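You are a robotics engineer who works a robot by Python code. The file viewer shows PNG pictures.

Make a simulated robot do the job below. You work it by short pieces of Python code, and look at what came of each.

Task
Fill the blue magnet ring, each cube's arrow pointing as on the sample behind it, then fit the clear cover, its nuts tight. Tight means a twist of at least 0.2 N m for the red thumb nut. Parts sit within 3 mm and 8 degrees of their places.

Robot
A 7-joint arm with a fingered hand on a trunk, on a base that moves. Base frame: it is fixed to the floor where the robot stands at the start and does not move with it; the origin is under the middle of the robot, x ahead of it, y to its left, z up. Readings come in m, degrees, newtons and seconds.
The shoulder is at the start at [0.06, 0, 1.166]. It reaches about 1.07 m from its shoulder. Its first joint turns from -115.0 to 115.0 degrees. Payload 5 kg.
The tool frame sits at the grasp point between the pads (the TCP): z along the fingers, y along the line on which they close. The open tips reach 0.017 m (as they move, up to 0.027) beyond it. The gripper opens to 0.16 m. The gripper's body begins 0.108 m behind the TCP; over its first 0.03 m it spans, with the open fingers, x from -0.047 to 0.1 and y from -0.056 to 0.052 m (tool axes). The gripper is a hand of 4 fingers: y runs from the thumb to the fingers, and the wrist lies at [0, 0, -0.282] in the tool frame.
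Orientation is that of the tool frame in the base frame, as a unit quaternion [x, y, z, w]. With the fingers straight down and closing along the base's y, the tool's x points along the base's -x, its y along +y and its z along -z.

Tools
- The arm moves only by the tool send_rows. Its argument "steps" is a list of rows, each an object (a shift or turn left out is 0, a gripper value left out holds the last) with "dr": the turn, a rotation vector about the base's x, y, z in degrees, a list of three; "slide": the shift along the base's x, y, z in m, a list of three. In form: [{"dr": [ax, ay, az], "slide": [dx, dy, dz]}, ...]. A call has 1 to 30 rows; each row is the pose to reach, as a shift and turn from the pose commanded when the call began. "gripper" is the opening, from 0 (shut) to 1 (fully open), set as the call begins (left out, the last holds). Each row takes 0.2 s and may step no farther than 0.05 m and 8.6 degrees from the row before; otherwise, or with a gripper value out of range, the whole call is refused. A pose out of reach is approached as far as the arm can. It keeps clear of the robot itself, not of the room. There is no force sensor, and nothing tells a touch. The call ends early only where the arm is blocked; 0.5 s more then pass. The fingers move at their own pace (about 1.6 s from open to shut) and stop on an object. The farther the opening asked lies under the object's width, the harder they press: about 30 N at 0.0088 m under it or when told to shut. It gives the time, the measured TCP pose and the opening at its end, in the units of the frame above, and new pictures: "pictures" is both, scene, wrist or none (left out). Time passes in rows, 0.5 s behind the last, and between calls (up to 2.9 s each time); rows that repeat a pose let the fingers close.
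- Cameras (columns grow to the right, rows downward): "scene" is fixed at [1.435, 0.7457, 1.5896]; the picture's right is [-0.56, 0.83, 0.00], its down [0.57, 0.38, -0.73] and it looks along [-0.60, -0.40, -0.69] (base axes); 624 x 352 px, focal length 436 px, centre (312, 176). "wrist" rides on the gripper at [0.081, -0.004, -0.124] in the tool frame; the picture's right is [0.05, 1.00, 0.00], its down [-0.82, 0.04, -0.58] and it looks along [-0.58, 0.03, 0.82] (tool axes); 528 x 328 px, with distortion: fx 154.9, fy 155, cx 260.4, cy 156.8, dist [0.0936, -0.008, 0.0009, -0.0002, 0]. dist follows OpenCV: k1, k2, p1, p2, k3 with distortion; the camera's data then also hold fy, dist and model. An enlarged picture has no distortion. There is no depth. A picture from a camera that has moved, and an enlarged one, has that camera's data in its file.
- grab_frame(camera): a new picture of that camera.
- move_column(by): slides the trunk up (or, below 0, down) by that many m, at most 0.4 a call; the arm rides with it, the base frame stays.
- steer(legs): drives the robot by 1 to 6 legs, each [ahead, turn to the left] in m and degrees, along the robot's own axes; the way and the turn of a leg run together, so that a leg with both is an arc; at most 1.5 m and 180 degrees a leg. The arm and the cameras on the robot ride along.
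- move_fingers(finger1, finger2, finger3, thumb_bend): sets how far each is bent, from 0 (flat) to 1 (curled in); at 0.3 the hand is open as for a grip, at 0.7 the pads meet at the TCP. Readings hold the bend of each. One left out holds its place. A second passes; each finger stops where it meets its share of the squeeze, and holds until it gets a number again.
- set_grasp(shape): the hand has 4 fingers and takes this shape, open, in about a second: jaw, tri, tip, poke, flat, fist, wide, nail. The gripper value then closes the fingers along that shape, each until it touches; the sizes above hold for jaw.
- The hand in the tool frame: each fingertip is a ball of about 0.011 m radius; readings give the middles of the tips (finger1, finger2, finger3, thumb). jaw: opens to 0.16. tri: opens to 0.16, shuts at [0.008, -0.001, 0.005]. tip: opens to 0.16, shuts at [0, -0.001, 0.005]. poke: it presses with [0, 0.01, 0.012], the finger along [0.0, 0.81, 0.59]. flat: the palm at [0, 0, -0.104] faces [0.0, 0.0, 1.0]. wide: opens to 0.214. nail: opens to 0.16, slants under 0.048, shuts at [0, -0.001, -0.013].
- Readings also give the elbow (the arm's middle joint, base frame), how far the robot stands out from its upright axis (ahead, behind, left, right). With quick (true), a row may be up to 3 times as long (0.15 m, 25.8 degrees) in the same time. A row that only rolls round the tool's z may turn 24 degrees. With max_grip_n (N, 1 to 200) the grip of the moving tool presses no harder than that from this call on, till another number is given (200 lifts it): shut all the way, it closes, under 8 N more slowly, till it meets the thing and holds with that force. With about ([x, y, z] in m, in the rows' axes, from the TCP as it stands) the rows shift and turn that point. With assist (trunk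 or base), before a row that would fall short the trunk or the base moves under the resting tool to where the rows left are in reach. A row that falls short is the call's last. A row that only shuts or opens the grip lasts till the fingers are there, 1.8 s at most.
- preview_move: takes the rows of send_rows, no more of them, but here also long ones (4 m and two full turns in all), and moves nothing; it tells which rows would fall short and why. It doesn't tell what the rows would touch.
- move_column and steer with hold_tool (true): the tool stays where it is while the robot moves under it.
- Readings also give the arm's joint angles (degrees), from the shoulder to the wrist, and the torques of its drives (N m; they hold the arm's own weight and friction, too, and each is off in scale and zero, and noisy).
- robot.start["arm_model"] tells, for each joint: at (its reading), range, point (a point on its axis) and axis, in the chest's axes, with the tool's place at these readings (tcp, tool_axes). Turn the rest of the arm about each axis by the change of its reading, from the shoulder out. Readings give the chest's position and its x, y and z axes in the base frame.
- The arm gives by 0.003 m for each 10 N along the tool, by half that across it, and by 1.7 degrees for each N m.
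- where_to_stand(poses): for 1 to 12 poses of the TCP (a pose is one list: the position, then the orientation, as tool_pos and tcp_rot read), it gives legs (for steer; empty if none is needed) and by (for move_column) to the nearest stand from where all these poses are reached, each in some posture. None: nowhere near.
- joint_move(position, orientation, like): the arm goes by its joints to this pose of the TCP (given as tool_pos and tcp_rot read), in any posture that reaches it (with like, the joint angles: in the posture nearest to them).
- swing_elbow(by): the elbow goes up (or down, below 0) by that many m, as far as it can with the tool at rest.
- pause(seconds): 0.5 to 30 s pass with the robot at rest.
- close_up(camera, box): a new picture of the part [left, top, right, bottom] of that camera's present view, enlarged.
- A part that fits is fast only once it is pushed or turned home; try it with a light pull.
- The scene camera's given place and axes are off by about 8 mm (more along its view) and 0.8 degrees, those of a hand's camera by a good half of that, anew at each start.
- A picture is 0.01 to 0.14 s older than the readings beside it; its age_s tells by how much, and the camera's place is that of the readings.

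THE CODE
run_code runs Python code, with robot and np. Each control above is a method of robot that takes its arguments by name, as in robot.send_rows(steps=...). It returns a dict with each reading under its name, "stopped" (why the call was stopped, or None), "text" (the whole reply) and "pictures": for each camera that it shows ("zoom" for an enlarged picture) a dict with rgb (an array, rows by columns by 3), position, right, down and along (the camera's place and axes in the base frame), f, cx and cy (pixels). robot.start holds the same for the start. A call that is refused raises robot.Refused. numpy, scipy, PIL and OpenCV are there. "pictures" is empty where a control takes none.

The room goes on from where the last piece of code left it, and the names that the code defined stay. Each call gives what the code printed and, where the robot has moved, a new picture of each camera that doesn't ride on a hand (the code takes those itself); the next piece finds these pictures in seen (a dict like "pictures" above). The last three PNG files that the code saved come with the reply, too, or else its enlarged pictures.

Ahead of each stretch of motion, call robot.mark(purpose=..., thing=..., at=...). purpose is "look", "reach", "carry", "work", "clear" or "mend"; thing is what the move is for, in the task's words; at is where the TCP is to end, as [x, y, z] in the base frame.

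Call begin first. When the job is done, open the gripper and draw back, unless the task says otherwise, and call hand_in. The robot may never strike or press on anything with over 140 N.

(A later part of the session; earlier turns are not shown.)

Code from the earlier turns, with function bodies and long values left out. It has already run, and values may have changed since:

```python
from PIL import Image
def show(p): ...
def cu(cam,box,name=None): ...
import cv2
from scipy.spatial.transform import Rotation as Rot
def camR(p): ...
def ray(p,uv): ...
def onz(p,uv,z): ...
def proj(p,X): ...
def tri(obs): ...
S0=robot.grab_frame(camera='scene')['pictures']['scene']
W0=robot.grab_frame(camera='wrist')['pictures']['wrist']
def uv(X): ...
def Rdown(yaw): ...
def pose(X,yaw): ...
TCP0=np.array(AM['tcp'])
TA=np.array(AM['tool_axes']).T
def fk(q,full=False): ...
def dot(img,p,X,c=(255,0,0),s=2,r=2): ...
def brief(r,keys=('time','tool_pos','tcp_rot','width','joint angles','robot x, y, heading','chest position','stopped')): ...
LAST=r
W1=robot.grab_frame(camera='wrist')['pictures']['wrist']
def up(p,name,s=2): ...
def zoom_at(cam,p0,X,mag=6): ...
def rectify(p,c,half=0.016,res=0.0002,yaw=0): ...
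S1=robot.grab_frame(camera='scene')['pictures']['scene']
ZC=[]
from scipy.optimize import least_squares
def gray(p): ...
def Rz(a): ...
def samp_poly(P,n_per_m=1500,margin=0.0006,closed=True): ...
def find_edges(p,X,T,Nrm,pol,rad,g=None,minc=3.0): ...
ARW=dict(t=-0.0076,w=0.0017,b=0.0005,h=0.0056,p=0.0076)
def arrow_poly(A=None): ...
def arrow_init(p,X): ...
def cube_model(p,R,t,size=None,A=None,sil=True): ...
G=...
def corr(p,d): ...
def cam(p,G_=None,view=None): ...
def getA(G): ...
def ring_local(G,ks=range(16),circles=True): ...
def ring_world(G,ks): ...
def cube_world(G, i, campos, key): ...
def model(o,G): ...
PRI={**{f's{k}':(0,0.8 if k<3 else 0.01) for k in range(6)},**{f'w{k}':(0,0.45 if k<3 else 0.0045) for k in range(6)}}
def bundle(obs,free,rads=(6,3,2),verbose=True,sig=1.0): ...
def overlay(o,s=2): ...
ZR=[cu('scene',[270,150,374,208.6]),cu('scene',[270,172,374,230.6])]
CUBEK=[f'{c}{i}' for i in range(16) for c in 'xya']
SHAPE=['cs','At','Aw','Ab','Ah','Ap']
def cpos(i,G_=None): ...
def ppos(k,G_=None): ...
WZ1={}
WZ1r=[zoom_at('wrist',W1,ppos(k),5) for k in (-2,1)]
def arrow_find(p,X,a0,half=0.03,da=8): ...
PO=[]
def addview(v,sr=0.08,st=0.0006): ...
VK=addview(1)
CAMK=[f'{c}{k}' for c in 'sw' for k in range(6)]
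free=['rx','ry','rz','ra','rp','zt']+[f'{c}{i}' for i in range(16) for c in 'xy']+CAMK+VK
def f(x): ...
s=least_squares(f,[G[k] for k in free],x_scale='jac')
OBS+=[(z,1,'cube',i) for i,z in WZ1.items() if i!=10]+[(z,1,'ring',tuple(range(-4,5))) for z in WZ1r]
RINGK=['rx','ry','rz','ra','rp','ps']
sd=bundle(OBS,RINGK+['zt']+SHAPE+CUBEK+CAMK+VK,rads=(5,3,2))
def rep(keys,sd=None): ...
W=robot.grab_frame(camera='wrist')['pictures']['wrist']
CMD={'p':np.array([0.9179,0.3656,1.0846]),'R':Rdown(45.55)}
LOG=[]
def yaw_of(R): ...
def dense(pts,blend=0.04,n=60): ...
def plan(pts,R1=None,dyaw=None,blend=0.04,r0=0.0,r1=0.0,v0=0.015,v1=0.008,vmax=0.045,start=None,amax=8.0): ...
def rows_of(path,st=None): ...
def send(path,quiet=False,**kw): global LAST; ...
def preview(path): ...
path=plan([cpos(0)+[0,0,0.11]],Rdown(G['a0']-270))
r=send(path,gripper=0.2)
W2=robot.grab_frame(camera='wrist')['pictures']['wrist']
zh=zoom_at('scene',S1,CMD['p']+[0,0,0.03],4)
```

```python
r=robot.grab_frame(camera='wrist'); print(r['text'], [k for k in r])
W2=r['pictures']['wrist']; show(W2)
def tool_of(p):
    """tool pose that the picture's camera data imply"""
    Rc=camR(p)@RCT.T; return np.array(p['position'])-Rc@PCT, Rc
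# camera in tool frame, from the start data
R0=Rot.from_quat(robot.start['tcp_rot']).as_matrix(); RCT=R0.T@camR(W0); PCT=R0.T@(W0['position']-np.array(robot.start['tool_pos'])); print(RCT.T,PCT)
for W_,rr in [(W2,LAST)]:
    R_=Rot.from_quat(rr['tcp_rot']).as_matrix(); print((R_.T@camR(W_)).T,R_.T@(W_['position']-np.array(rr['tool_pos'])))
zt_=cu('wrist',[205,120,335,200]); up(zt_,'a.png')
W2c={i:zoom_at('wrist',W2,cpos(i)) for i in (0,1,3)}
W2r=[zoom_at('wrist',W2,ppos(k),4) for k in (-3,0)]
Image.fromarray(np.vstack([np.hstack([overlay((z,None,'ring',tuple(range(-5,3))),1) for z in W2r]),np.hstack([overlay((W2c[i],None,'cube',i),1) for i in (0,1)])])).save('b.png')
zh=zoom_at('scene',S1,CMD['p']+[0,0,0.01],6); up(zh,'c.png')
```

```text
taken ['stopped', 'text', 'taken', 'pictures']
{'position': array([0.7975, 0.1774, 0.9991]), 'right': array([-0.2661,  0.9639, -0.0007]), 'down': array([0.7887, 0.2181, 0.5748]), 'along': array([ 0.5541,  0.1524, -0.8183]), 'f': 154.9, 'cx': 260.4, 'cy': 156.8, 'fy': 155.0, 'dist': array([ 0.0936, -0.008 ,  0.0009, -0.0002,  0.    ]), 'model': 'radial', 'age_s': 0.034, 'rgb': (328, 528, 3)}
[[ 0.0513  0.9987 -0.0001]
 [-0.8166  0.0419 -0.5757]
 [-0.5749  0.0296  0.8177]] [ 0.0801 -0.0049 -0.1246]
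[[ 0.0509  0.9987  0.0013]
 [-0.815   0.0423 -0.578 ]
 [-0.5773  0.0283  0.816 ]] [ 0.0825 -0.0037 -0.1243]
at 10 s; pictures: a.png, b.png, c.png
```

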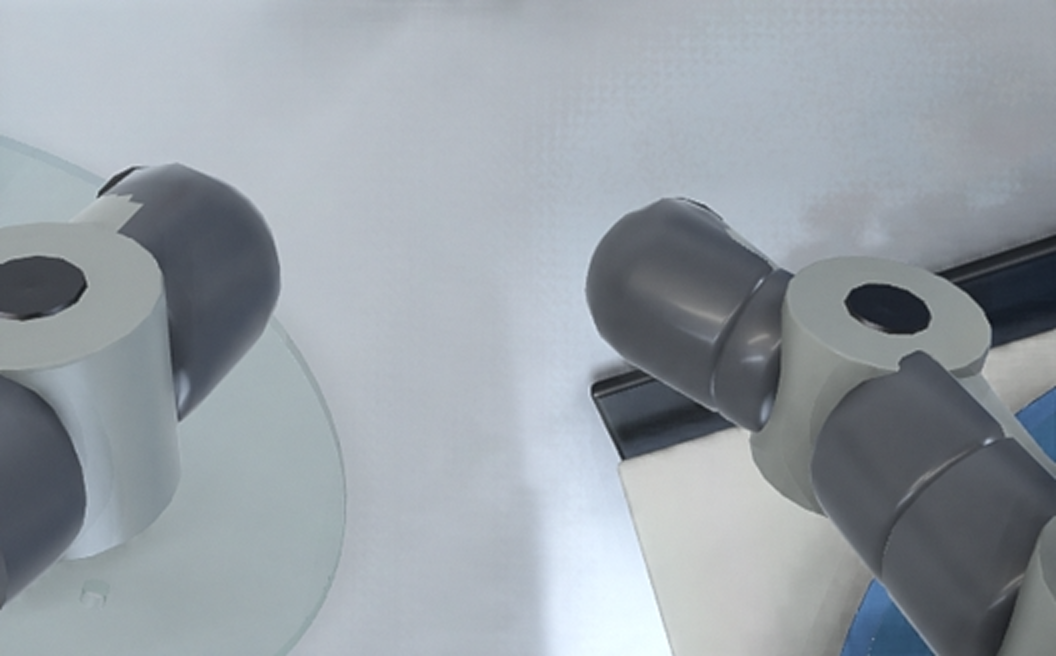

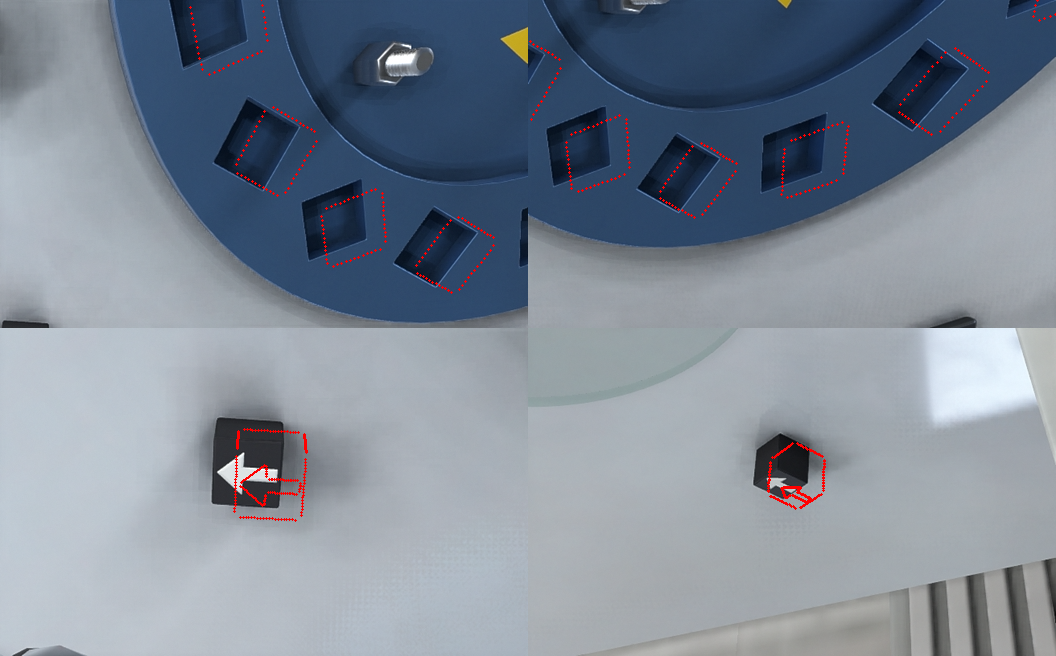

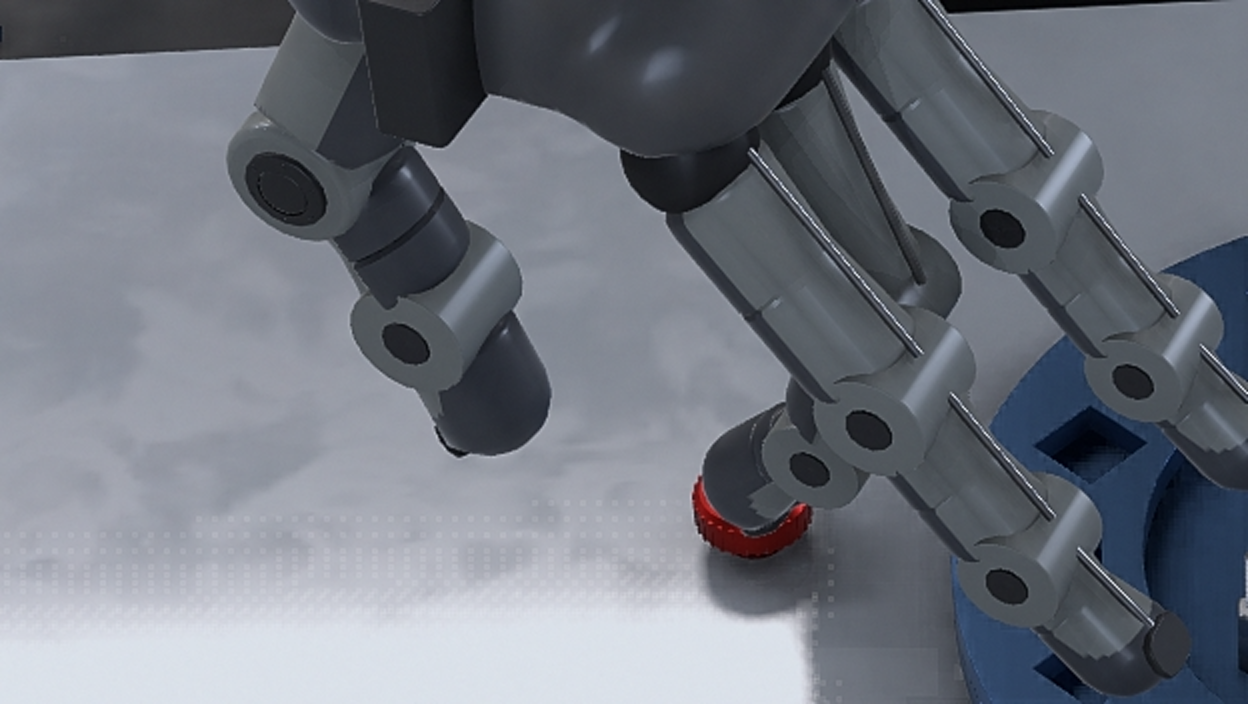

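```python
U_,_,Vt_=np.linalg.svd(TA); R0=U_@Vt_
RCT=R0.T@camR(W0); PCT=R0.T@(W0['position']-(TCP0+[0,0,1.1658])); print(RCT.T,PCT)
for W_ in (W1,W2):
    X,R=tool_of(W_); print(X,yaw_of(Rot.from_matrix(R)),R[:,2])
print(CMD['p'],yaw_of(CMD['R']))
for i,z in W2c.items():
    X,a,sc=arrow_find(z,cpos(i),G[f'a{i}']); print(i,X-cpos(i),sc)
    if sc>0.85: PO.append((z,2,('c',i),proj(z,X)))
PO=[o for o in PO if not (o[1]==1 and o[2][0]=='p')]
for k in range(-2,3): PO.append((WZ1r[1],1,('p',k),proj(cam(WZ1r[1],G,1),ppos(k))))
def nearest_pocket(z,q): return min(range(-8,8),key=lambda k:np.linalg.norm(proj(cam(z),ppos(k))-q))
for z,q in [(W2r[0],(257,145)),(W2r[0],(335,220)),(W2r[0],(436,247)),(W2r[1],(266,153)),(W2r[1],(392,85))]:
    k=nearest_pocket(z,np.array(q)); print(k); PO.append((z,2,('p',k),np.array(q,float)))
VK=addview(1,0.03,0.0003)+addview(2,0.03,0.0003)
free=['rx','ry','rz','ra','rp','zt']+[f'{c}{i}' for i in range(16) for c in 'xy']+CAMK+VK
s=least_squares(f,[G[k] for k in free],x_scale='jac',loss='soft_l1'); G.update(zip(free,s.x)); print(np.abs(s.fun).max())
rep(['rx','ry','rz','ra','rp','zt']+CAMK)
OBS+=[(z,2,'cube',i) for i,z in W2c.items()]+[(W2r[0],2,'ring',(-5,-4,-3,-2)),(W2r[1],2,'ring',(-3,-2,-1,0,1))]
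sd=bundle(OBS,RINGK+['zt']+SHAPE+CUBEK+CAMK+VK,rads=(5,3,2))
rep(RINGK+['zt']+SHAPE+CAMK+VK,sd)
```

```text
[[ 0.0514  0.9987  0.0002]
 [-0.8154  0.0421 -0.5773]
 [-0.5765  0.0295  0.8165]] [ 0.0812 -0.0041 -0.1243]
[0.917  0.3655 1.083 ] 45.59141113234875 [ 0.0008  0.0001 -1.    ]
[0.8755 0.1988 0.8745] 12.485869784608042 [-0.0029 -0.0013 -1.    ]
[0.8776 0.2001 0.8764] 12.493439534462198
0 [-0.0029 -0.0053  0.    ] 0.951834
1 [-0.0081 -0.0069  0.    ] 0.9422584
3 [-0.0013 -0.0055  0.    ] 0.9615904
-3
-2
-1
0
1
1.3838106816395372
{'rx': (0.70609, None), 'ry': (0.29637, None), 'rz': (0.7554, None), 'ra': (36.42183, None), 'rp': (0.09472, None), 'zt': (0.74009, None), 's0': (0.07038, None), 's1': (0.07035, None), 's2': (-0.31484, None), 's3': (0.00112, None), 's4': (-0.00567, None), 's5': (-0.00738, None), 'w0': (-0.1683, None), 'w1': (-0.28049, None), 'w2': (-0.18013, None), 'w3': (0.00215, None), 'w4': (-0.00623, None), 'w5': (-0.0007, None)}
5 [(657, 0.19), (522, 0.2), (208, 0.22), (208, 0.31), (208, 0.18), (208, 0.21), (208, 0.24), (208, 0.13), (208, 0.16), (208, 0.23), (208, 0.16), (208, 0.24), (208, 0.2), (208, 0.19), (208, 0.21), (208, 0.15), (208, 0.2), (208, 0.24), (208, 0.1), (208, 0.27), (208, 0.12), (208, 0.13), (208, 0.1), (208, 0.2), (207, 0.09), (208, 0.14), (207, 0.12), (192, 0.17), (254, 0.13), (208, 0.27), (204, 0.16), (208, 0.47), (125, 0.16), (199, 0.17)]
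3 [(669, 0.19), (522, 0.2), (208, 0.21), (208, 0.29), (208, 0.17), (208, 0.21), (208, 0.23), (208, 0.12), (208, 0.15), (208, 0.22), (208, 0.16), (208, 0.24), (208, 0.2), (208, 0.18), (208, 0.21), (208, 0.15), (208, 0.19), (208, 0.24), (208, 0.09), (208, 0.25), (208, 0.11), (208, 0.13), (208, 0.1), (208, 0.19), (208, 0.1), (208, 0.13), (208, 0.12), (192, 0.16), (254, 0.11), (208, 0.26), (208, 0.16), (208, 0.48), (120, 0.16), (199, 0.17)]
2 [(668, 0.19), (513, 0.19), (208, 0.21), (208, 0.29), (208, 0.17), (208, 0.21), (208, 0.23), (208, 0.13), (208, 0.14), (208, 0.21), (208, 0.16), (208, 0.24), (208, 0.2), (208, 0.18), (208, 0.21), (208, 0.16), (208, 0.19), (208, 0.24), (208, 0.09), (208, 0.24), (208, 0.1), (208, 0.13), (208, 0.1), (208, 0.19), (208, 0.09), (208, 0.13), (208, 0.12), (192, 0.17), (249, 0.11), (208, 0.27), (208, 0.16), (208, 0.48), (124, 0.16), (199, 0.16)]
{'rx': (0.70548, 0.00083), 'ry': (0.29669, 0.00091), 'rz': (0.75642, 0.0042), 'ra': (36.45635, 0.31853), 'rp': (0.0948, 0.0002), 'ps': (0.01885, 4e-05), 'zt': (0.74119, 0.00421), 'cs': (0.0175, 4e-05), 'At': (-0.00778, 4e-05), 'Aw': (0.00176, 2e-05), 'Ab': (0.00106, 3e-05), 'Ah': (0.00576, 5e-05), 'Ap': (0.00793, 5e-05), 's0': (0.09801, 0.01243), 's1': (0.09339, 0.23147), 's2': (-0.35124, 0.2189), 's3': (0.00133, 0.00503), 's4': (-0.00604, 0.00314), 's5': (-0.00741, 0.0035), 'w0': (-0.20961, 0.02642), 'w1': (-0.23835, 0.18508), 'w2': (-0.23645, 0.26016), 'w3': (0.0029, 0.00108), 'w4': (-0.00589, 0.00262), 'w5': (-0.00184, 0.00346), 'v1_0': (0.00064, 0.02472), 'v1_1': (-0.05339, 0.02278), 'v1_2': (0.07107, 0.02201), 'v1_3': (-4e-05, 0.0003), 'v1_4': (-3e-05, 0.0003), 'v1_5': (-2e-05, 0.0003), 'v2_0': (-0.00158, 0.02472), 'v2_1': (0.05233, 0.02277), 'v2_2': (-0.07213, 0.02203), 'v2_3': (5e-05, 0.0003), 'v2_4':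 (0.0, 0.0003), 'v2_5': (1e-05, 0.0003)}
at 10 s; pictures: none, as the robot has not moved
```

```python
def sphere_pts(p,C,r,angs):
    d=C-np.array(p['position']); D=np.linalg.norm(d); d/=D
    e1=np.array(p['right'])-d*(d@p['right']); e1/=np.linalg.norm(e1); e2=np.cross(d,e1)
    a=np.radians(angs); n=np.outer(np.cos(a),e1)+np.outer(np.sin(a),e2); t=np.outer(-np.sin(a),e1)+np.outer(np.cos(a),e2)
    return C+r*(n*np.sqrt(1-(r/D)**2)-d*(r/D)),t,n
X,R=tool_of(W2); pc=cam(zt_,G,2); ft=np.array(LAST['fingertips'])
im=cv2.resize(zt_['rgb'],None,fx=2,fy=2,interpolation=cv2.INTER_CUBIC)
for j,r_,angs in [(1,0.011,np.arange(125,255,4)),(3,0.012,np.arange(-80,40,4))]:
    C=X+R@ft[j]; dot(im,pc,sphere_pts(pc,C,r_,np.arange(0,360,6))[0],r=1)
    x=np.array([0,0,r_])
    for rad in (14,6,3):
        mk=lambda x: sphere_pts(pc,C+x[0]*pc['right']+x[1]*pc['down'],x[2],angs)
        P,T,N=mk(x); q,n,ok,b=find_edges(pc,P,T,N,1,rad)
        x=least_squares(lambda x:((proj(pc,mk(x)[0])-q)*n).sum(1)[ok],x,x_scale=1e-3,loss='soft_l1').x
    print(j,x*1000); dot(im,pc,sphere_pts(pc,C+x[0]*pc['right']+x[1]*pc['down'],x[2],np.arange(0,360,6))[0],(0,255,0),r=1)
Image.fromarray(im).save('a.png')
```

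```text
1 [ 0.  0. 11.]
3 [ 3.1531  0.8033 12.5989]
at 10 s; pictures: a.png
```

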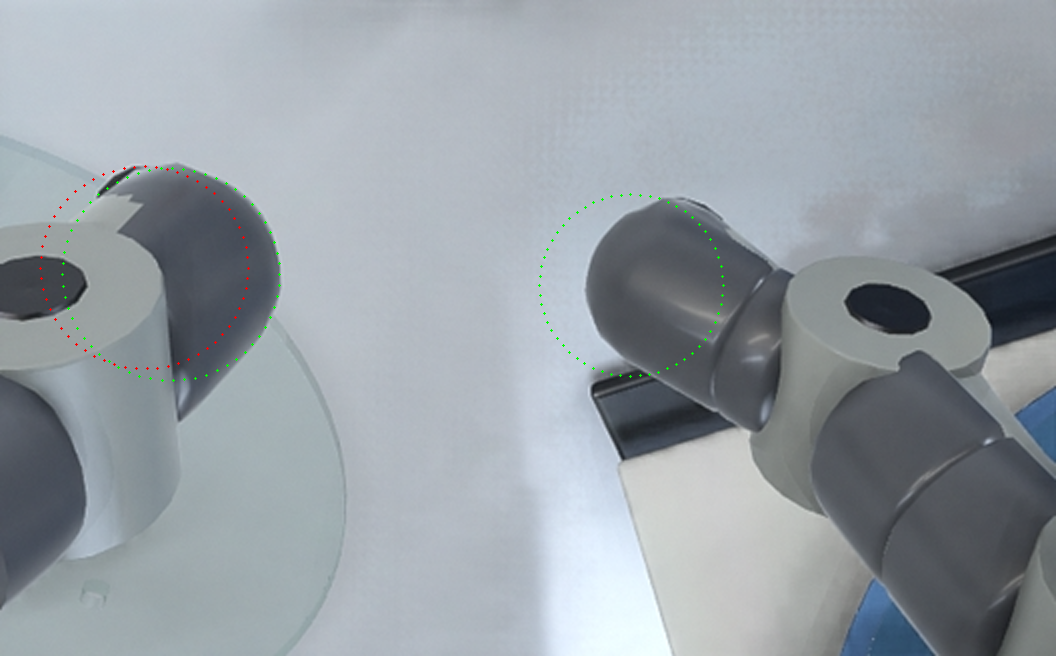

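```python
PIN=np.array([0,-0.0007,0.005]); ROLL=-2.0; GD=0.002
def Rg(psi,tilt=0): return Rdown(psi)*Rot.from_euler('y',tilt,degrees=True)*Rot.from_euler('x',ROLL,degrees=True)
def grasp_pose(C,psi,tilt=0):
    R=Rg(psi,tilt); return C+[0,0,-GD]-R.apply(PIN),R
OFF=np.array([-0.0015,-0.0007,-0.0018])   # true minus commanded
CMD['p']=CMD['p']+OFF
def look():
    W=robot.grab_frame(camera='wrist')['pictures']['wrist']; X,R=tool_of(W); R=Rot.from_matrix(R)
    print('  true-cmd mm',np.round((X-CMD['p'])*1000,2),'deg',np.round(np.degrees((R*CMD['R'].inv()).as_rotvec()),2))
    return W,X,R
P,R=grasp_pose(cpos(0),G['a0']-270)
path=plan([P+[0,0,0.022]],R); r=send(path); print(r['fingertips'])
W3,X3,R3=look()
W3c=zoom_at('wrist',W3,cpos(0)); W3r=[zoom_at('wrist',W3,ppos(k),3) for k in (-2,)]
zt_=cu('wrist',[205,100,335,181]); 
im=overlay((zt_,None,'cube',0)); pc=cam(zt_); ft=np.array(r['fingertips'])
for j,r_ in [(1,0.011),(3,0.012)]: dot(im,pc,sphere_pts(pc,X3+R3.apply(ft[j]),r_,np.arange(0,360,6))[0],r=1)
Image.fromarray(im).save('a.png')
zh=zoom_at('scene',S1,CMD['p']+[-0.02,0.03,0.0],6); im=overlay((zh,None,'cube',0)); pc=cam(zh)
for j,r_ in [(0,0.011),(1,0.011),(2,0.011),(3,0.012)]: dot(im,pc,sphere_pts(pc,X3+R3.apply(ft[j]),r_,np.arange(0,360,12))[0],r=1)
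Image.fromarray(im).save('b.png'); Image.fromarray(overlay((W3r[0],None,'ring',(-4,-3,-2,-1,0)))).save('c.png')
```

```text
t=11.2 n=5 at [0.8713 0.1962 0.7837] yaw 12.0 err mm [1.7 0.3 2.5] deg [-0.08  0.36  0.1 ] w=0.0312 q=[30.3, 50.8, 2.6, 129.0, 4.6, 0.4, -90.1] chest z 1.2463
[[0.031, 0.1187, -0.0104], [0.0001, 0.0263, 0.0056], [-0.0298, 0.1193, -0.0102], [0.0001, -0.0289, 0.0049]]
  true-cmd mm [1.14 0.76 2.42] deg [0.04 0.3  0.02]
at 11 s; pictures: scene, a.png, b.png, c.png
```

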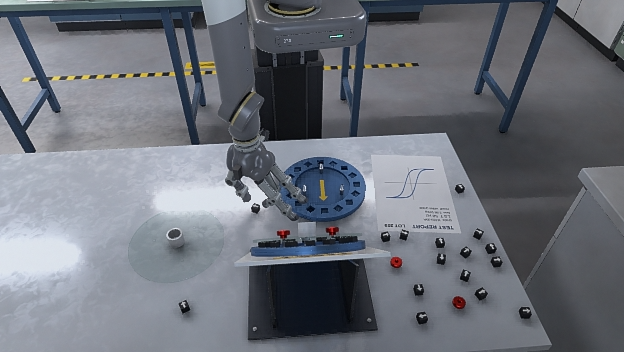

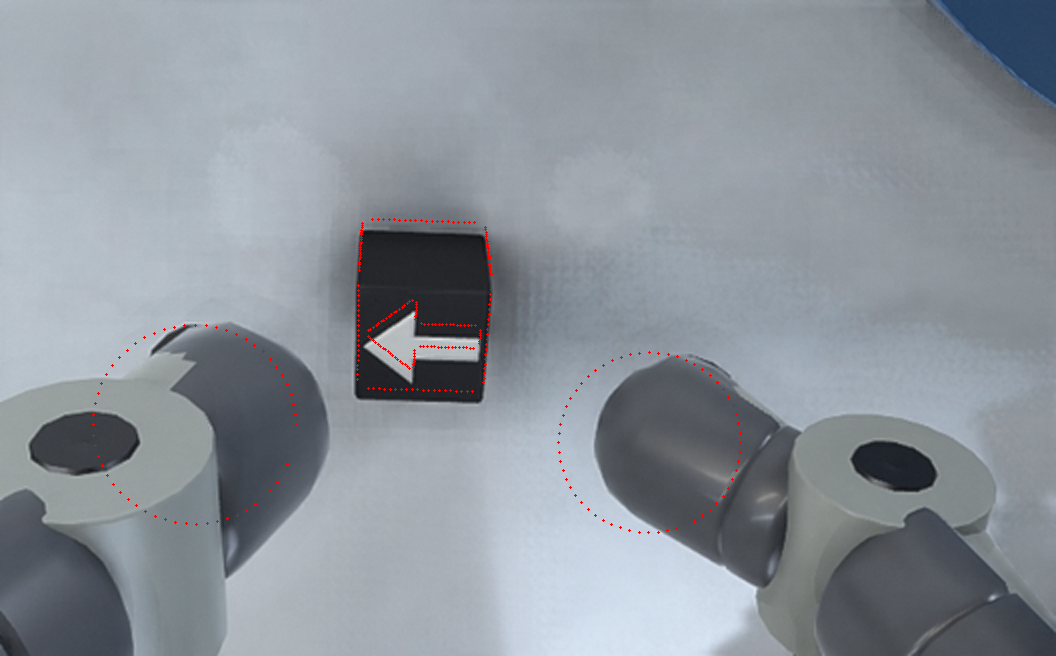

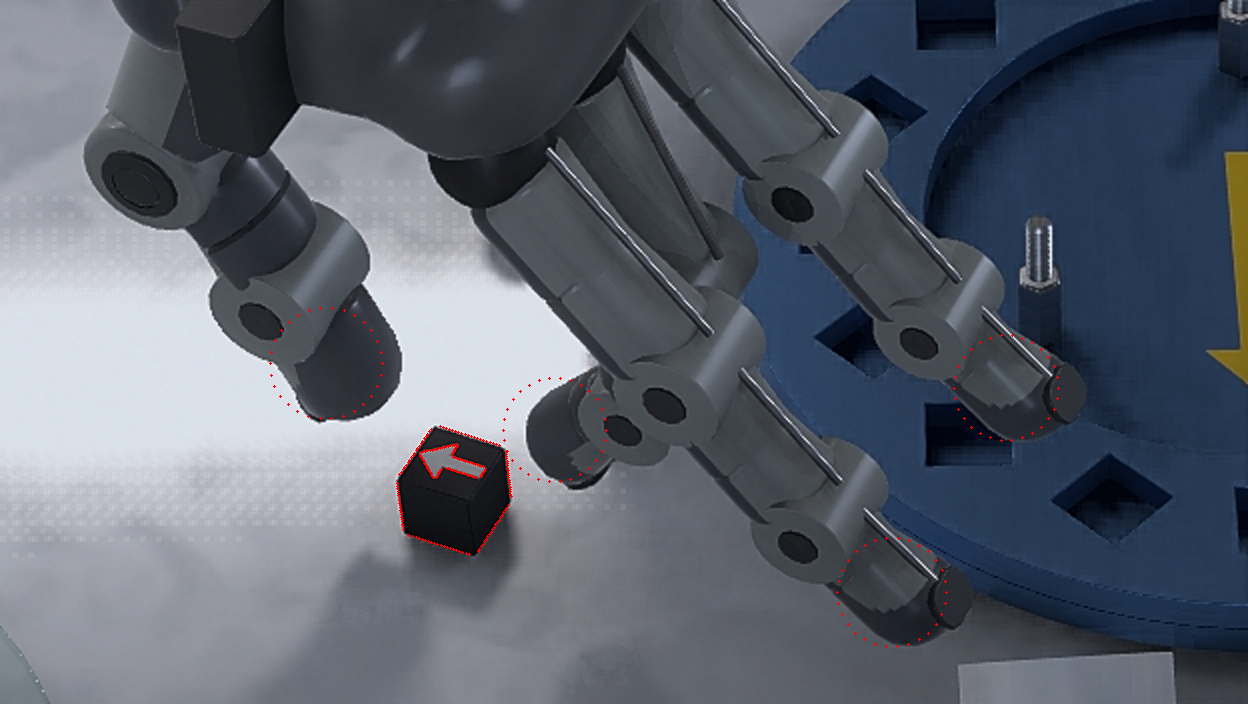

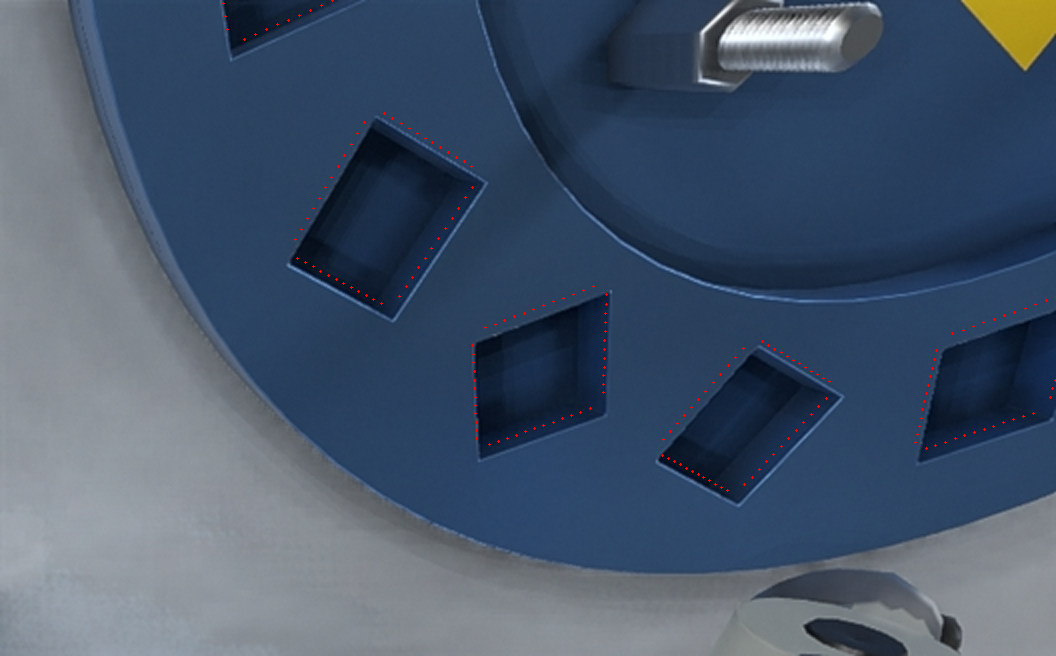

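```python
def fit_ball(pc,C,r_,angs,rads=(24,8,3),fixr=False):
    x=np.array([0,0,r_])
    mk=lambda x: sphere_pts(pc,C+x[0]*pc['right']+x[1]*pc['down'],x[2],angs)
    for rad in rads:
        P,T,N=mk(x); q,n,ok,b=find_edges(pc,P,T,N,1,rad,minc=2)
        x=least_squares(lambda x:np.r_[((proj(pc,mk(x)[0])-q)*n).sum(1)[ok],(x[2]-r_)*(1e5 if fixr else 2e3)],x,x_scale=1e-3,loss='soft_l1').x
    return C+x[0]*pc['right']+x[1]*pc['down'],x
pc=cam(zt_); ball={}
for j,r_,angs in [(1,0.011,np.arange(125,250,4)),(3,0.012,np.arange(-70,40,4))]:
    C,x=fit_ball(pc,X3+R3.apply(ft[j]+[0,0.004,0]),r_,angs,fixr=True); ball[('w',j)]=proj(pc,C); print(j,R3.inv().apply(C-X3)-ft[j],x)
pc=cam(zh)
for j,r_,angs in [(1,0.011,np.arange(125,220,4)),(3,0.012,np.arange(-20,80,4))]:
    C,x=fit_ball(pc,X3+R3.apply(ft[j]+[0,0.004,0]),r_,angs,rads=(6,3),fixr=True); ball[('s',j)]=proj(pc,C); print(j,R3.inv().apply(C-X3)-ft[j],x)
TIPO=[(zt_,zh,3,ft.copy(),dict(ball))]
def tip_res(Gx):
    r=[]
    for zw_,zs_,v,ft_,b in TIPO:
        pv=corr(zw_,[Gx[f'v{v}_{k}'] for k in range(6)]); X,R=tool_of(pv)
        for (c,j),q in b.items():
            pc=cam(zw_,Gx,v) if c=='w' else cam(zs_,Gx); C=X+R@ft_[j]
            r+=list((proj(pc,C)-q)*np.linalg.norm(C-pc['position'])/pc['f']/0.0006)
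    return np.array(r)
def bundle(obs,free,rads=(6,3,2),verbose=True,sig=1.0,extra=None):
    for rad in rads:
        E=[]
        for o in obs:
            gray(o[0]); X,T,N,pol=model(o,G); q,n,ok,b=find_edges(cam(o[0],G,o[1]),X,T,N,pol,rad); E.append((q,n,ok))
        def res_o(Gx,o,e): 
            q,n,ok=e; X=model(o,Gx)[0]
            return ((proj(cam(o[0],Gx,o[1]),X)-q)*n).sum(1)[ok]
        for it in range(3):
            H=np.zeros((len(free),len(free))); gvec=np.zeros(len(free)); rs=[]
            for o,e in zip(obs,E):
                r0=res_o(G,o,e); rs.append(r0)
                if len(r0)==0: continue
                isS=np.linalg.norm(np.array(o[0]['position'])-S0['position'])<0.02
                rel=[j for j,k in enumerate(free) if (k[0]==('s' if isS else 'w') and k[1:].isdigit()) or k.startswith(f'v{o[1]}_') or (o[2]=='ring' and k in('rx','ry','rz','ra','rp','ps')) or (o[2]=='cube' and (k in('zt','cs','At','Aw','Ab','Ah','Ap',f'x{o[3]}',f'y{o[3]}',f'a{o[3]}')))]
                J=np.zeros((len(r0),len(rel)))
                for c,j in enumerate(rel):
                    k=free[j]; Gx=dict(G); Gx[k]+=1e-5; J[:,c]=(res_o(Gx,o,e)-r0)/1e-5
                w=1/(1+(r0/(0.2*rad+0.1))**2)/sig**2
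                H[np.ix_(rel,rel)]+=J.T@(J*w[:,None]); gvec[rel]+=J.T@(w*r0)
            if extra:
                r0=extra(G); J=np.zeros((len(r0),len(free)))
                for j,k in enumerate(free):
                    if k[0] in 'swv': Gx=dict(G); Gx[k]+=1e-5; J[:,j]=(extra(Gx)-r0)/1e-5
                H+=J.T@J; gvec+=J.T@r0
            for j,k in enumerate(free):
                if k in PRI: H[j,j]+=1/PRI[k][1]**2; gvec[j]+=(G[k]-PRI[k][0])/PRI[k][1]**2
                else: H[j,j]+=1e-6
            d=-np.linalg.solve(H,gvec)
            for j,k in enumerate(free): G[k]+=d[j]
        if verbose and rad==rads[-1]: print(rad,[ (len(r),round(float(np.median(np.abs(r))),2)) if len(r) else None for r in rs])
    return dict(zip(free,np.sqrt(np.diag(np.linalg.inv(H)))))
VK=addview(1,0.1,0.0006)+addview(2,0.1,0.0006)+addview(3,0.1,0.0006)
O3=[(W3c,3,'cube',0),(W3r[0],3,'ring',(-3,-2,-1,0))]
bundle(O3,addview(3,0.1,0.0006),rads=(12,6,3)); OBS+=O3
sd=bundle(OBS,RINGK+['zt']+SHAPE+CUBEK+CAMK+VK,rads=(4,2),sig=2,extra=tip_res)
rep(RINGK+['zt']+SHAPE+CAMK,sd)
def views():
    for v in sorted({int(k[1:-2]) for k in G if k[0]=='v'}): print(v,np.round([G[f'v{v}_{k}']*(1 if k<3 else 1000) for k in range(6)],2))
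views(); print(tip_res(G))
```

```text
1 [ 0.      0.0046 -0.    ] [0.0006 0.     0.011 ]
3 [-0.0004  0.004  -0.0003] [0.     0.0005 0.012 ]
1 [ 0.0007  0.0052 -0.0002] [ 0.0013 -0.0003  0.011 ]
3 [ 0.0008  0.0045 -0.0006] [ 0.0007 -0.0008  0.012 ]
3 [(208, 0.4), (177, 0.16)]
2 [(668, 0.2), (514, 0.2), (208, 0.18), (208, 0.3), (208, 0.18), (208, 0.21), (208, 0.23), (208, 0.13), (208, 0.14), (208, 0.21), (208, 0.16), (208, 0.25), (208, 0.2), (208, 0.18), (208, 0.21), (208, 0.16), (208, 0.19), (208, 0.24), (208, 0.09), (208, 0.27), (208, 0.1), (208, 0.13), (208, 0.09), (208, 0.18), (208, 0.1), (208, 0.13), (208, 0.12), (192, 0.16), (249, 0.13), (208, 0.24), (208, 0.16), (208, 0.49), (124, 0.14), (199, 0.16), (208, 0.3), (177, 0.15)]
{'rx': (0.70813, 0.00065), 'ry': (0.2938, 0.0008), 'rz': (0.7561, 0.00072), 'ra': (36.23599, 0.20863), 'rp': (0.09466, 0.00023), 'ps': (0.01881, 6e-05), 'zt': (0.74092, 0.00074), 'cs': (0.01748, 5e-05), 'At': (-0.00776, 7e-05), 'Aw': (0.00175, 3e-05), 'Ab': (0.00106, 5e-05), 'Ah': (0.00574, 8e-05), 'Ap': (0.00792, 0.0001), 's0': (0.10155, 0.02465), 's1': (0.26199, 0.1502), 's2': (-0.20299, 0.14519), 's3': (-0.00596, 0.00272), 's4': (-0.00537, 0.00076), 's5': (-0.00556, 0.00254), 'w0': (-0.20165, 0.07391), 'w1': (-0.3575, 0.13084), 'w2': (-0.06315, 0.17643), 'w3': (-0.00096, 0.00044), 'w4': (-0.00637, 0.00044), 'w5': (-0.00064, 0.00059)}
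1 [ 0.03 -0.06  0.07 -0.31 -0.64 -0.86]
2 [-0.04  0.06 -0.05  0.35  0.86  0.12]
3 [ 0.01  0.01 -0.03  0.45 -0.53  0.58]
[-0.3311  0.372  -0.1489 -0.2275 -0.6312 -0.4631  0.2062  0.6222]
at 11 s; pictures: none, as the robot has not moved
```

```python
ARW.update(getA(G)); CS=G['cs']
def fit_rigid(pcs,mk,R,t,sr,st,rads=(10,4,2),sig=1.0,R0=None,t0=None):
    """pcs: corrected pictures; mk(pc,R,t)->local P,T,N,pol; sr (deg), st (m): prior widths in world axes"""
    R0=R if R0 is None else R0; t0=np.array(t if t0 is None else t0); sr=np.broadcast_to(sr,3)*1.0; st=np.broadcast_to(st,3)*1.0
    x=np.r_[np.degrees(Rot.from_matrix(R@R0.T).as_rotvec()),(t-t0)*1000]
    pose=lambda x:(Rot.from_rotvec(np.radians(x[:3])).as_matrix()@R0,t0+x[3:]/1000)
    for rad in rads:
        R,t=pose(x); E=[]
        for pc in pcs:
            P,T,N,pol=mk(pc,R,t)[:4]
            if len(P)==0: continue
            q,n,ok,b=find_edges(pc,P@R.T+t,T@R.T,N@R.T,pol,rad); E.append((pc,P[ok],q[ok],n[ok],len(P)))
        def res(x):
            R,t=pose(x); return np.concatenate([((proj(pc,P@R.T+t).reshape(-1,2)-q)*n).sum(1) for pc,P,q,n,_ in E if len(P)])
        for it in range(5):
            r0=res(x); J=np.array([(res(x+np.eye(6)[k]*1e-3)-r0)/1e-3 for k in range(6)]).T
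            w=1/(1+(r0/(0.2*rad+0.1))**2)/sig**2; Pw=1/np.r_[sr,st*1000]**2
            H=J.T@(J*w[:,None])+np.diag(Pw); x=x-np.linalg.solve(H,J.T@(w*r0)+Pw*x)
    R,t=pose(x); r0=res(x)
    return R,t,dict(n=len(r0),of=sum(e[4] for e in E),med=round(float(np.median(np.abs(r0))),2),sd=np.round(np.sqrt(np.diag(np.linalg.inv(H))),2),x=np.round(x,2))
def mk_cube(pc,R,t): return cube_model(pc,R,t)
def ang(R): return np.degrees(np.arctan2(R[1,0],R[0,0]))
def draw(pc,items,s=2):
    im=cv2.resize(pc['rgb'],None,fx=s,fy=s,interpolation=cv2.INTER_CUBIC)
    for (mk,R,t),c in zip(items,[(255,0,0),(0,255,0),(255,255,0),(0,255,255)]*5):
        P=mk(pc,R,t)[0]
        if len(P): dot(im,pc,P@R.T+t,c,s=s,r=1 if s>1 else 0)
    return im
def rel_target(Pd,Rd,X,R):
    """commanded pose that takes the tool from its seen pose (X,R) to (Pd,Rd)"""
    return CMD['p']+(Pd-X),Rd*R.inv()*CMD['R']
PIN=np.array([0,-0.0007,0.0052])
Rc,tc,inf=fit_rigid([cam(W3c)],mk_cube,Rz(G['a0']),cpos(0),[0.1,0.1,5],[0.005,0.005,0.0006]); print(tc,ang(Rc),inf)
Pd,Rd=grasp_pose(tc,ang(Rc)-270+360)
p1,R1=rel_target(Pd,Rd,X3,R3); print(p1-CMD['p'])
r=send(plan([p1],R1))
robot.mark(purpose='reach',thing='cube right of the ring',at=[float(v) for v in Pd])
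r=send([(CMD['p'],CMD['R'])],gripper=0.0,max_grip_n=12); print(r['fingertips'])
W4,X4,R4=look(); z4=zoom_at('wrist',W4,tc); pc=cam(z4)
Rc,tc,inf=fit_rigid([pc],mk_cube,Rc,tc,[2,2,5],[0.005,0.005,0.001],rads=(16,6,3,2)); print(tc,ang(Rc),inf)
print('in tool',R4.inv().apply(tc-X4))
Image.fromarray(draw(pc,[(mk_cube,Rc,tc)])).save('a.png')
zh=zoom_at('scene',S1,tc,6); Image.fromarray(overlay((zh,None,'cube',0))).save('b.png')
```

```text
[0.8734 0.1918 0.7596] -78.36082738689056 {'n': 209, 'of': 209, 'med': 0.24, 'sd': array([0.1 , 0.09, 0.23, 0.15, 0.05, 0.28]), 'x': array([-0.01,  0.03, -0.04,  0.04, -0.53,  1.21])}
[ 0.0009 -0.0047 -0.0233]
t=11.9 n=2 at [0.8722 0.1916 0.7604] yaw 11.6 err mm [0.7 0.7 0.6] deg [-0.08 -0.03 -0.14] w=0.0312 q=[30.9, 54.6, 2.4, 127.7, 5.1, -3.1, -89.0] chest z 1.2463
t=13.4 n=1 at [0.8722 0.1916 0.7604] yaw 11.6 err mm [0.6 0.8 0.8] deg [-0.08 -0.03 -0.03] w=0.0138 q=[30.8, 54.6, 2.3, 127.7, 5.1, -3.2, -89.0] chest z 1.2463
[[0.0296, 0.1114, -0.0021], [-0.0004, 0.0174, 0.0055], [-0.0294, 0.1108, -0.0031], [0.0002, -0.0181, 0.0031]]
  true-cmd mm [0.76 0.72 1.16] deg [-0.14 -0.08 -0.16]
[0.8741 0.1931 0.7578] -78.50243684044976 {'n': 156, 'of': 209, 'med': 0.15, 'sd': array([0.23, 0.28, 0.31, 0.2 , 0.07, 0.29]), 'x': array([-1.5 ,  0.85, -0.15,  0.65,  1.34, -1.77])}
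in tool [-0.0013  0.0005  0.0038]
at 13 s; pictures: scene, a.png, b.png
```

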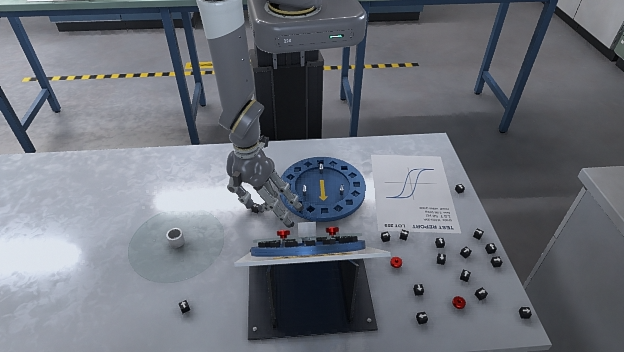

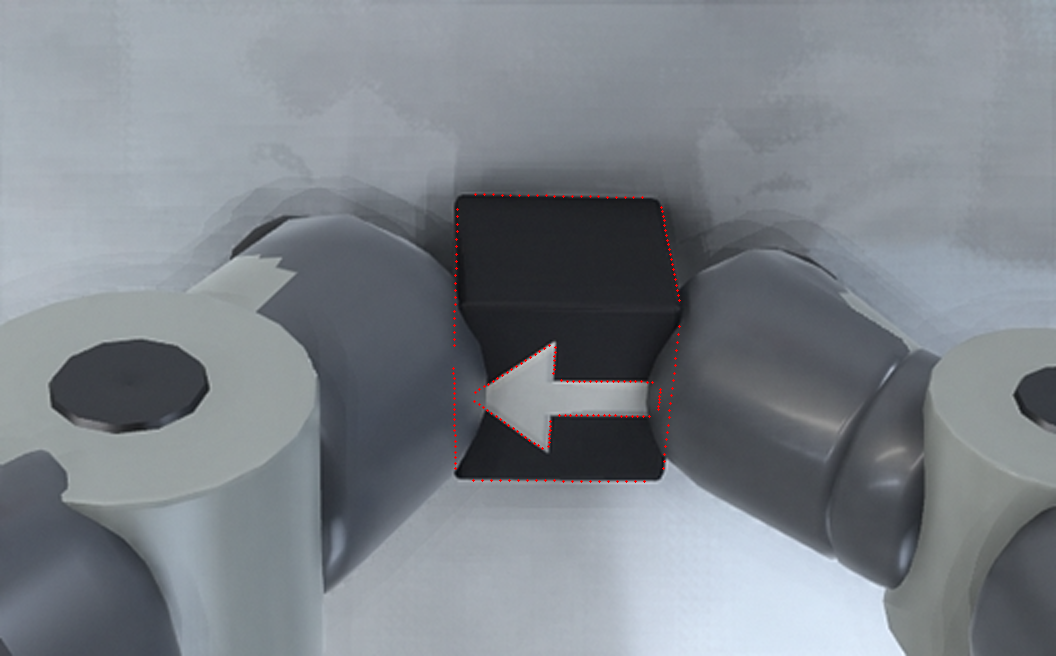

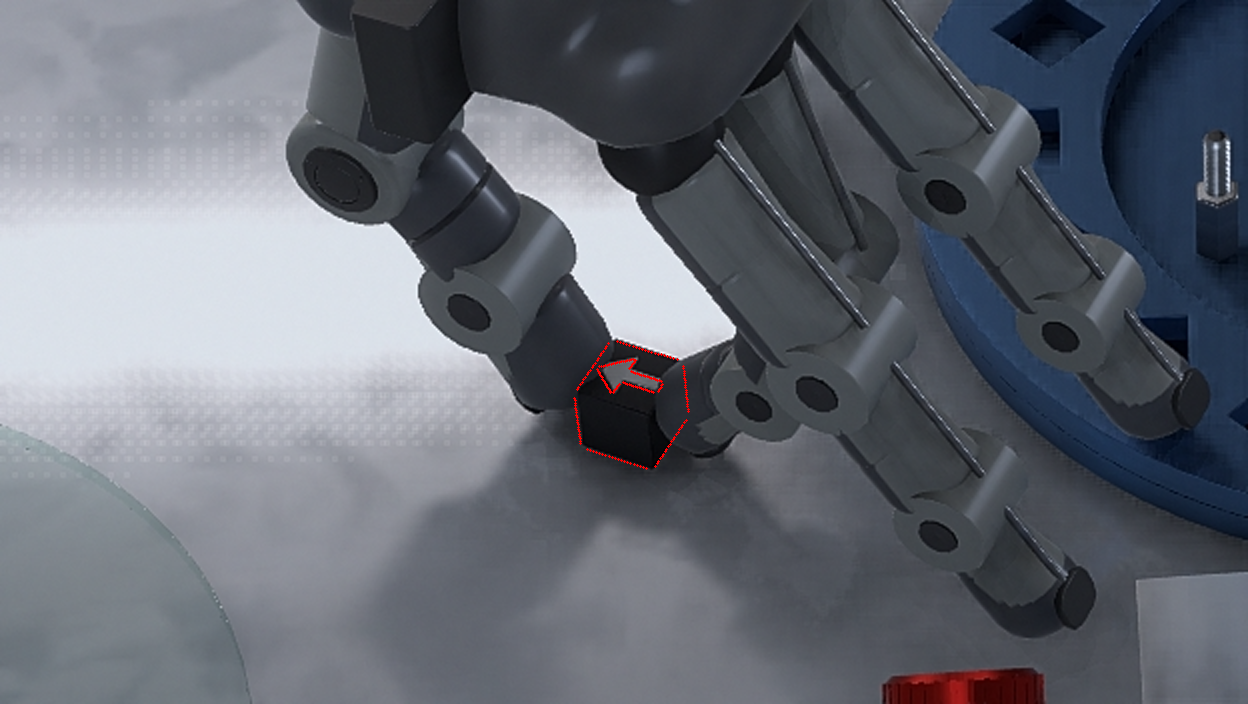

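```python
print(LAST['bend'])
def segdist_ray(o,X,a,b):
    """distance between sight lines o->X and segment a-b (only the part in front of X plus 15 mm)"""
    d=X-o; L=np.linalg.norm(d,axis=1); d=d/L[:,None]; best=np.full(len(X),9.)
    for s in np.linspace(0,1,12):
        c=a+(b-a)*s; t=np.clip(d@(c-o),0,L+0.0); best=np.minimum(best,np.linalg.norm(o+d*t[:,None]-c,axis=1))
    return best
def hand_caps(ft):
    ft=np.array(ft); f=ft[1]*[0,1,1]; t=ft[3]*[0,1,1]; A=np.array
    caps=[(f,f+[0,0.020,-0.018],0.0112),(f+[0,0.020,-0.018],A([0,0.060,-0.040]),0.016),(A([0,0.060,-0.040]),A([0,0.04,-0.10]),0.017),
          (t,t+[0,-0.016,-0.022],0.0128),(t+[0,-0.016,-0.022],A([0,-0.060,-0.048]),0.019),(A([0,-0.060,-0.048]),A([0,-0.03,-0.11]),0.021)]
    for j in (0,2):
        x=0.03 if j==0 else -0.03; s=A([x,ft[j][1],ft[j][2]])
        caps+=[(s,A([x,0.099,-0.027]),0.013),(A([x,0.099,-0.027]),A([x,0.04,-0.10]),0.018)]
    return caps
def hand_mask(pc,Xw,X,R,ft,m=0.0005):
    o=np.array(pc['position']); ok=np.ones(len(Xw),bool)
    for a,b,r_ in hand_caps(ft): ok&=segdist_ray(o,Xw,X+R.apply(a),X+R.apply(b))>r_+m
    # the hand's body
    ok&=segdist_ray(o,Xw,X+R.apply([0,0,-0.15]),X+R.apply([0,0,-0.30]))>0.06
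    return ok
def mk_held(X,R,ft):
    def mk(pc,Rc,tc):
        P,T,N,pol,kind=cube_model(pc,Rc,tc); ok=hand_mask(pc,P@Rc.T+tc,X,R,ft)
        return P[ok],T[ok],N[ok],pol[ok]
    return mk
mk=mk_held(X4,R4,LAST['fingertips'])
Rc,tc,inf=fit_rigid([cam(z4)],mk,Rc,tc,[1,1,5],[0.005,0.005,0.001],rads=(3,2),R0=Rz(ang(Rc))); print(tc,ang(Rc),inf)
HELD=dict(R=R4.inv().as_matrix()@Rc,t=R4.inv().apply(tc-X4)); print(HELD)
def place_pose(k,h,ring=None):
    """tool pose with the held cube's bottom h above the ring's top, over pocket k"""
    Rr,tr=ring if ring else (Rz(G['ra']),np.array([G['rx'],G['ry'],G['rz']]))
    Rc=Rr@Rz(45*k); tc=tr+Rr@(Rz(22.5*k)@[G['rp'],0,0]+[0,0,h+CS])
    R=Rc@HELD['R'].T; return tc-R@HELD['t'],Rot.from_matrix(R)
CMD['p']=CMD['p']+[0.0007,0.0007,0.0009]
Pd,Rd=place_pose(13,0.006); print(Pd,yaw_of(Rd),Rd.apply([0,0,1]))
path=plan([CMD['p']+[0,0,0.045],Pd+[0,0,0.022],Pd],Rd,blend=0.02,r0=0.015,r1=0.008); print(len(path),preview(path))
robot.mark(purpose='carry',thing='cube to its pocket in the blue ring',at=[float(v) for v in Pd])
r=send(path); print(r['fingertips'],r['bend'])
W5,X5,R5=look(); up(W5,'a.png')
z5=zoom_at('wrist',W5,X5,5); up(z5,'b.png')
zh=zoom_at('scene',S1,X5,6); up(zh,'c.png')
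```

```text
[0.13, 0.67, 0.13, 0.67]
[0.8742 0.1932 0.7576] -78.70049361097047 {'n': 126, 'of': 126, 'med': 0.14, 'sd': array([0.28, 0.29, 0.39, 0.2 , 0.07, 0.29]), 'x': array([-1.55,  0.9 , -0.21,  0.13,  0.02, -0.19])}
{'R': array([[ 0.0025, -0.9996, -0.0267],
       [-0.9985, -0.004 ,  0.0538],
       [-0.0539,  0.0266, -0.9982]]), 't': array([-0.0014,  0.0005,  0.0039])}
[0.7875 0.2442 0.7835] -8.536011157718619 [ 0.0345  0.0492 -0.9982]
7 every row is in reach
fingertips at the last pose, as now bent (base frame): [[0.775, 0.357, 0.792], [0.791, 0.261, 0.779], [0.834, 0.348, 0.794], [0.785, 0.226, 0.779]]
t=15.3 n=7 at [0.7875 0.2442 0.7835] yaw -8.5 err mm [-0.1 -0.9  0.5] deg [-0.32  0.17  0.32] w=0.0137 q=[23.8, 51.5, 8.9, 139.3, 27.0, -16.6, -72.7] chest z 1.2465
[[0.0305, 0.1071, -0.0006], [-0.0004, 0.0174, 0.0055], [-0.0303, 0.107, -0.0001], [0.0002, -0.0181, 0.0031]] [0.16, 0.67, 0.16, 0.67]
  true-cmd mm [-1.57  0.1   0.54] deg [-0.22  0.21  0.32]
at 15 s; pictures: scene, a.png, b.png, c.png
```

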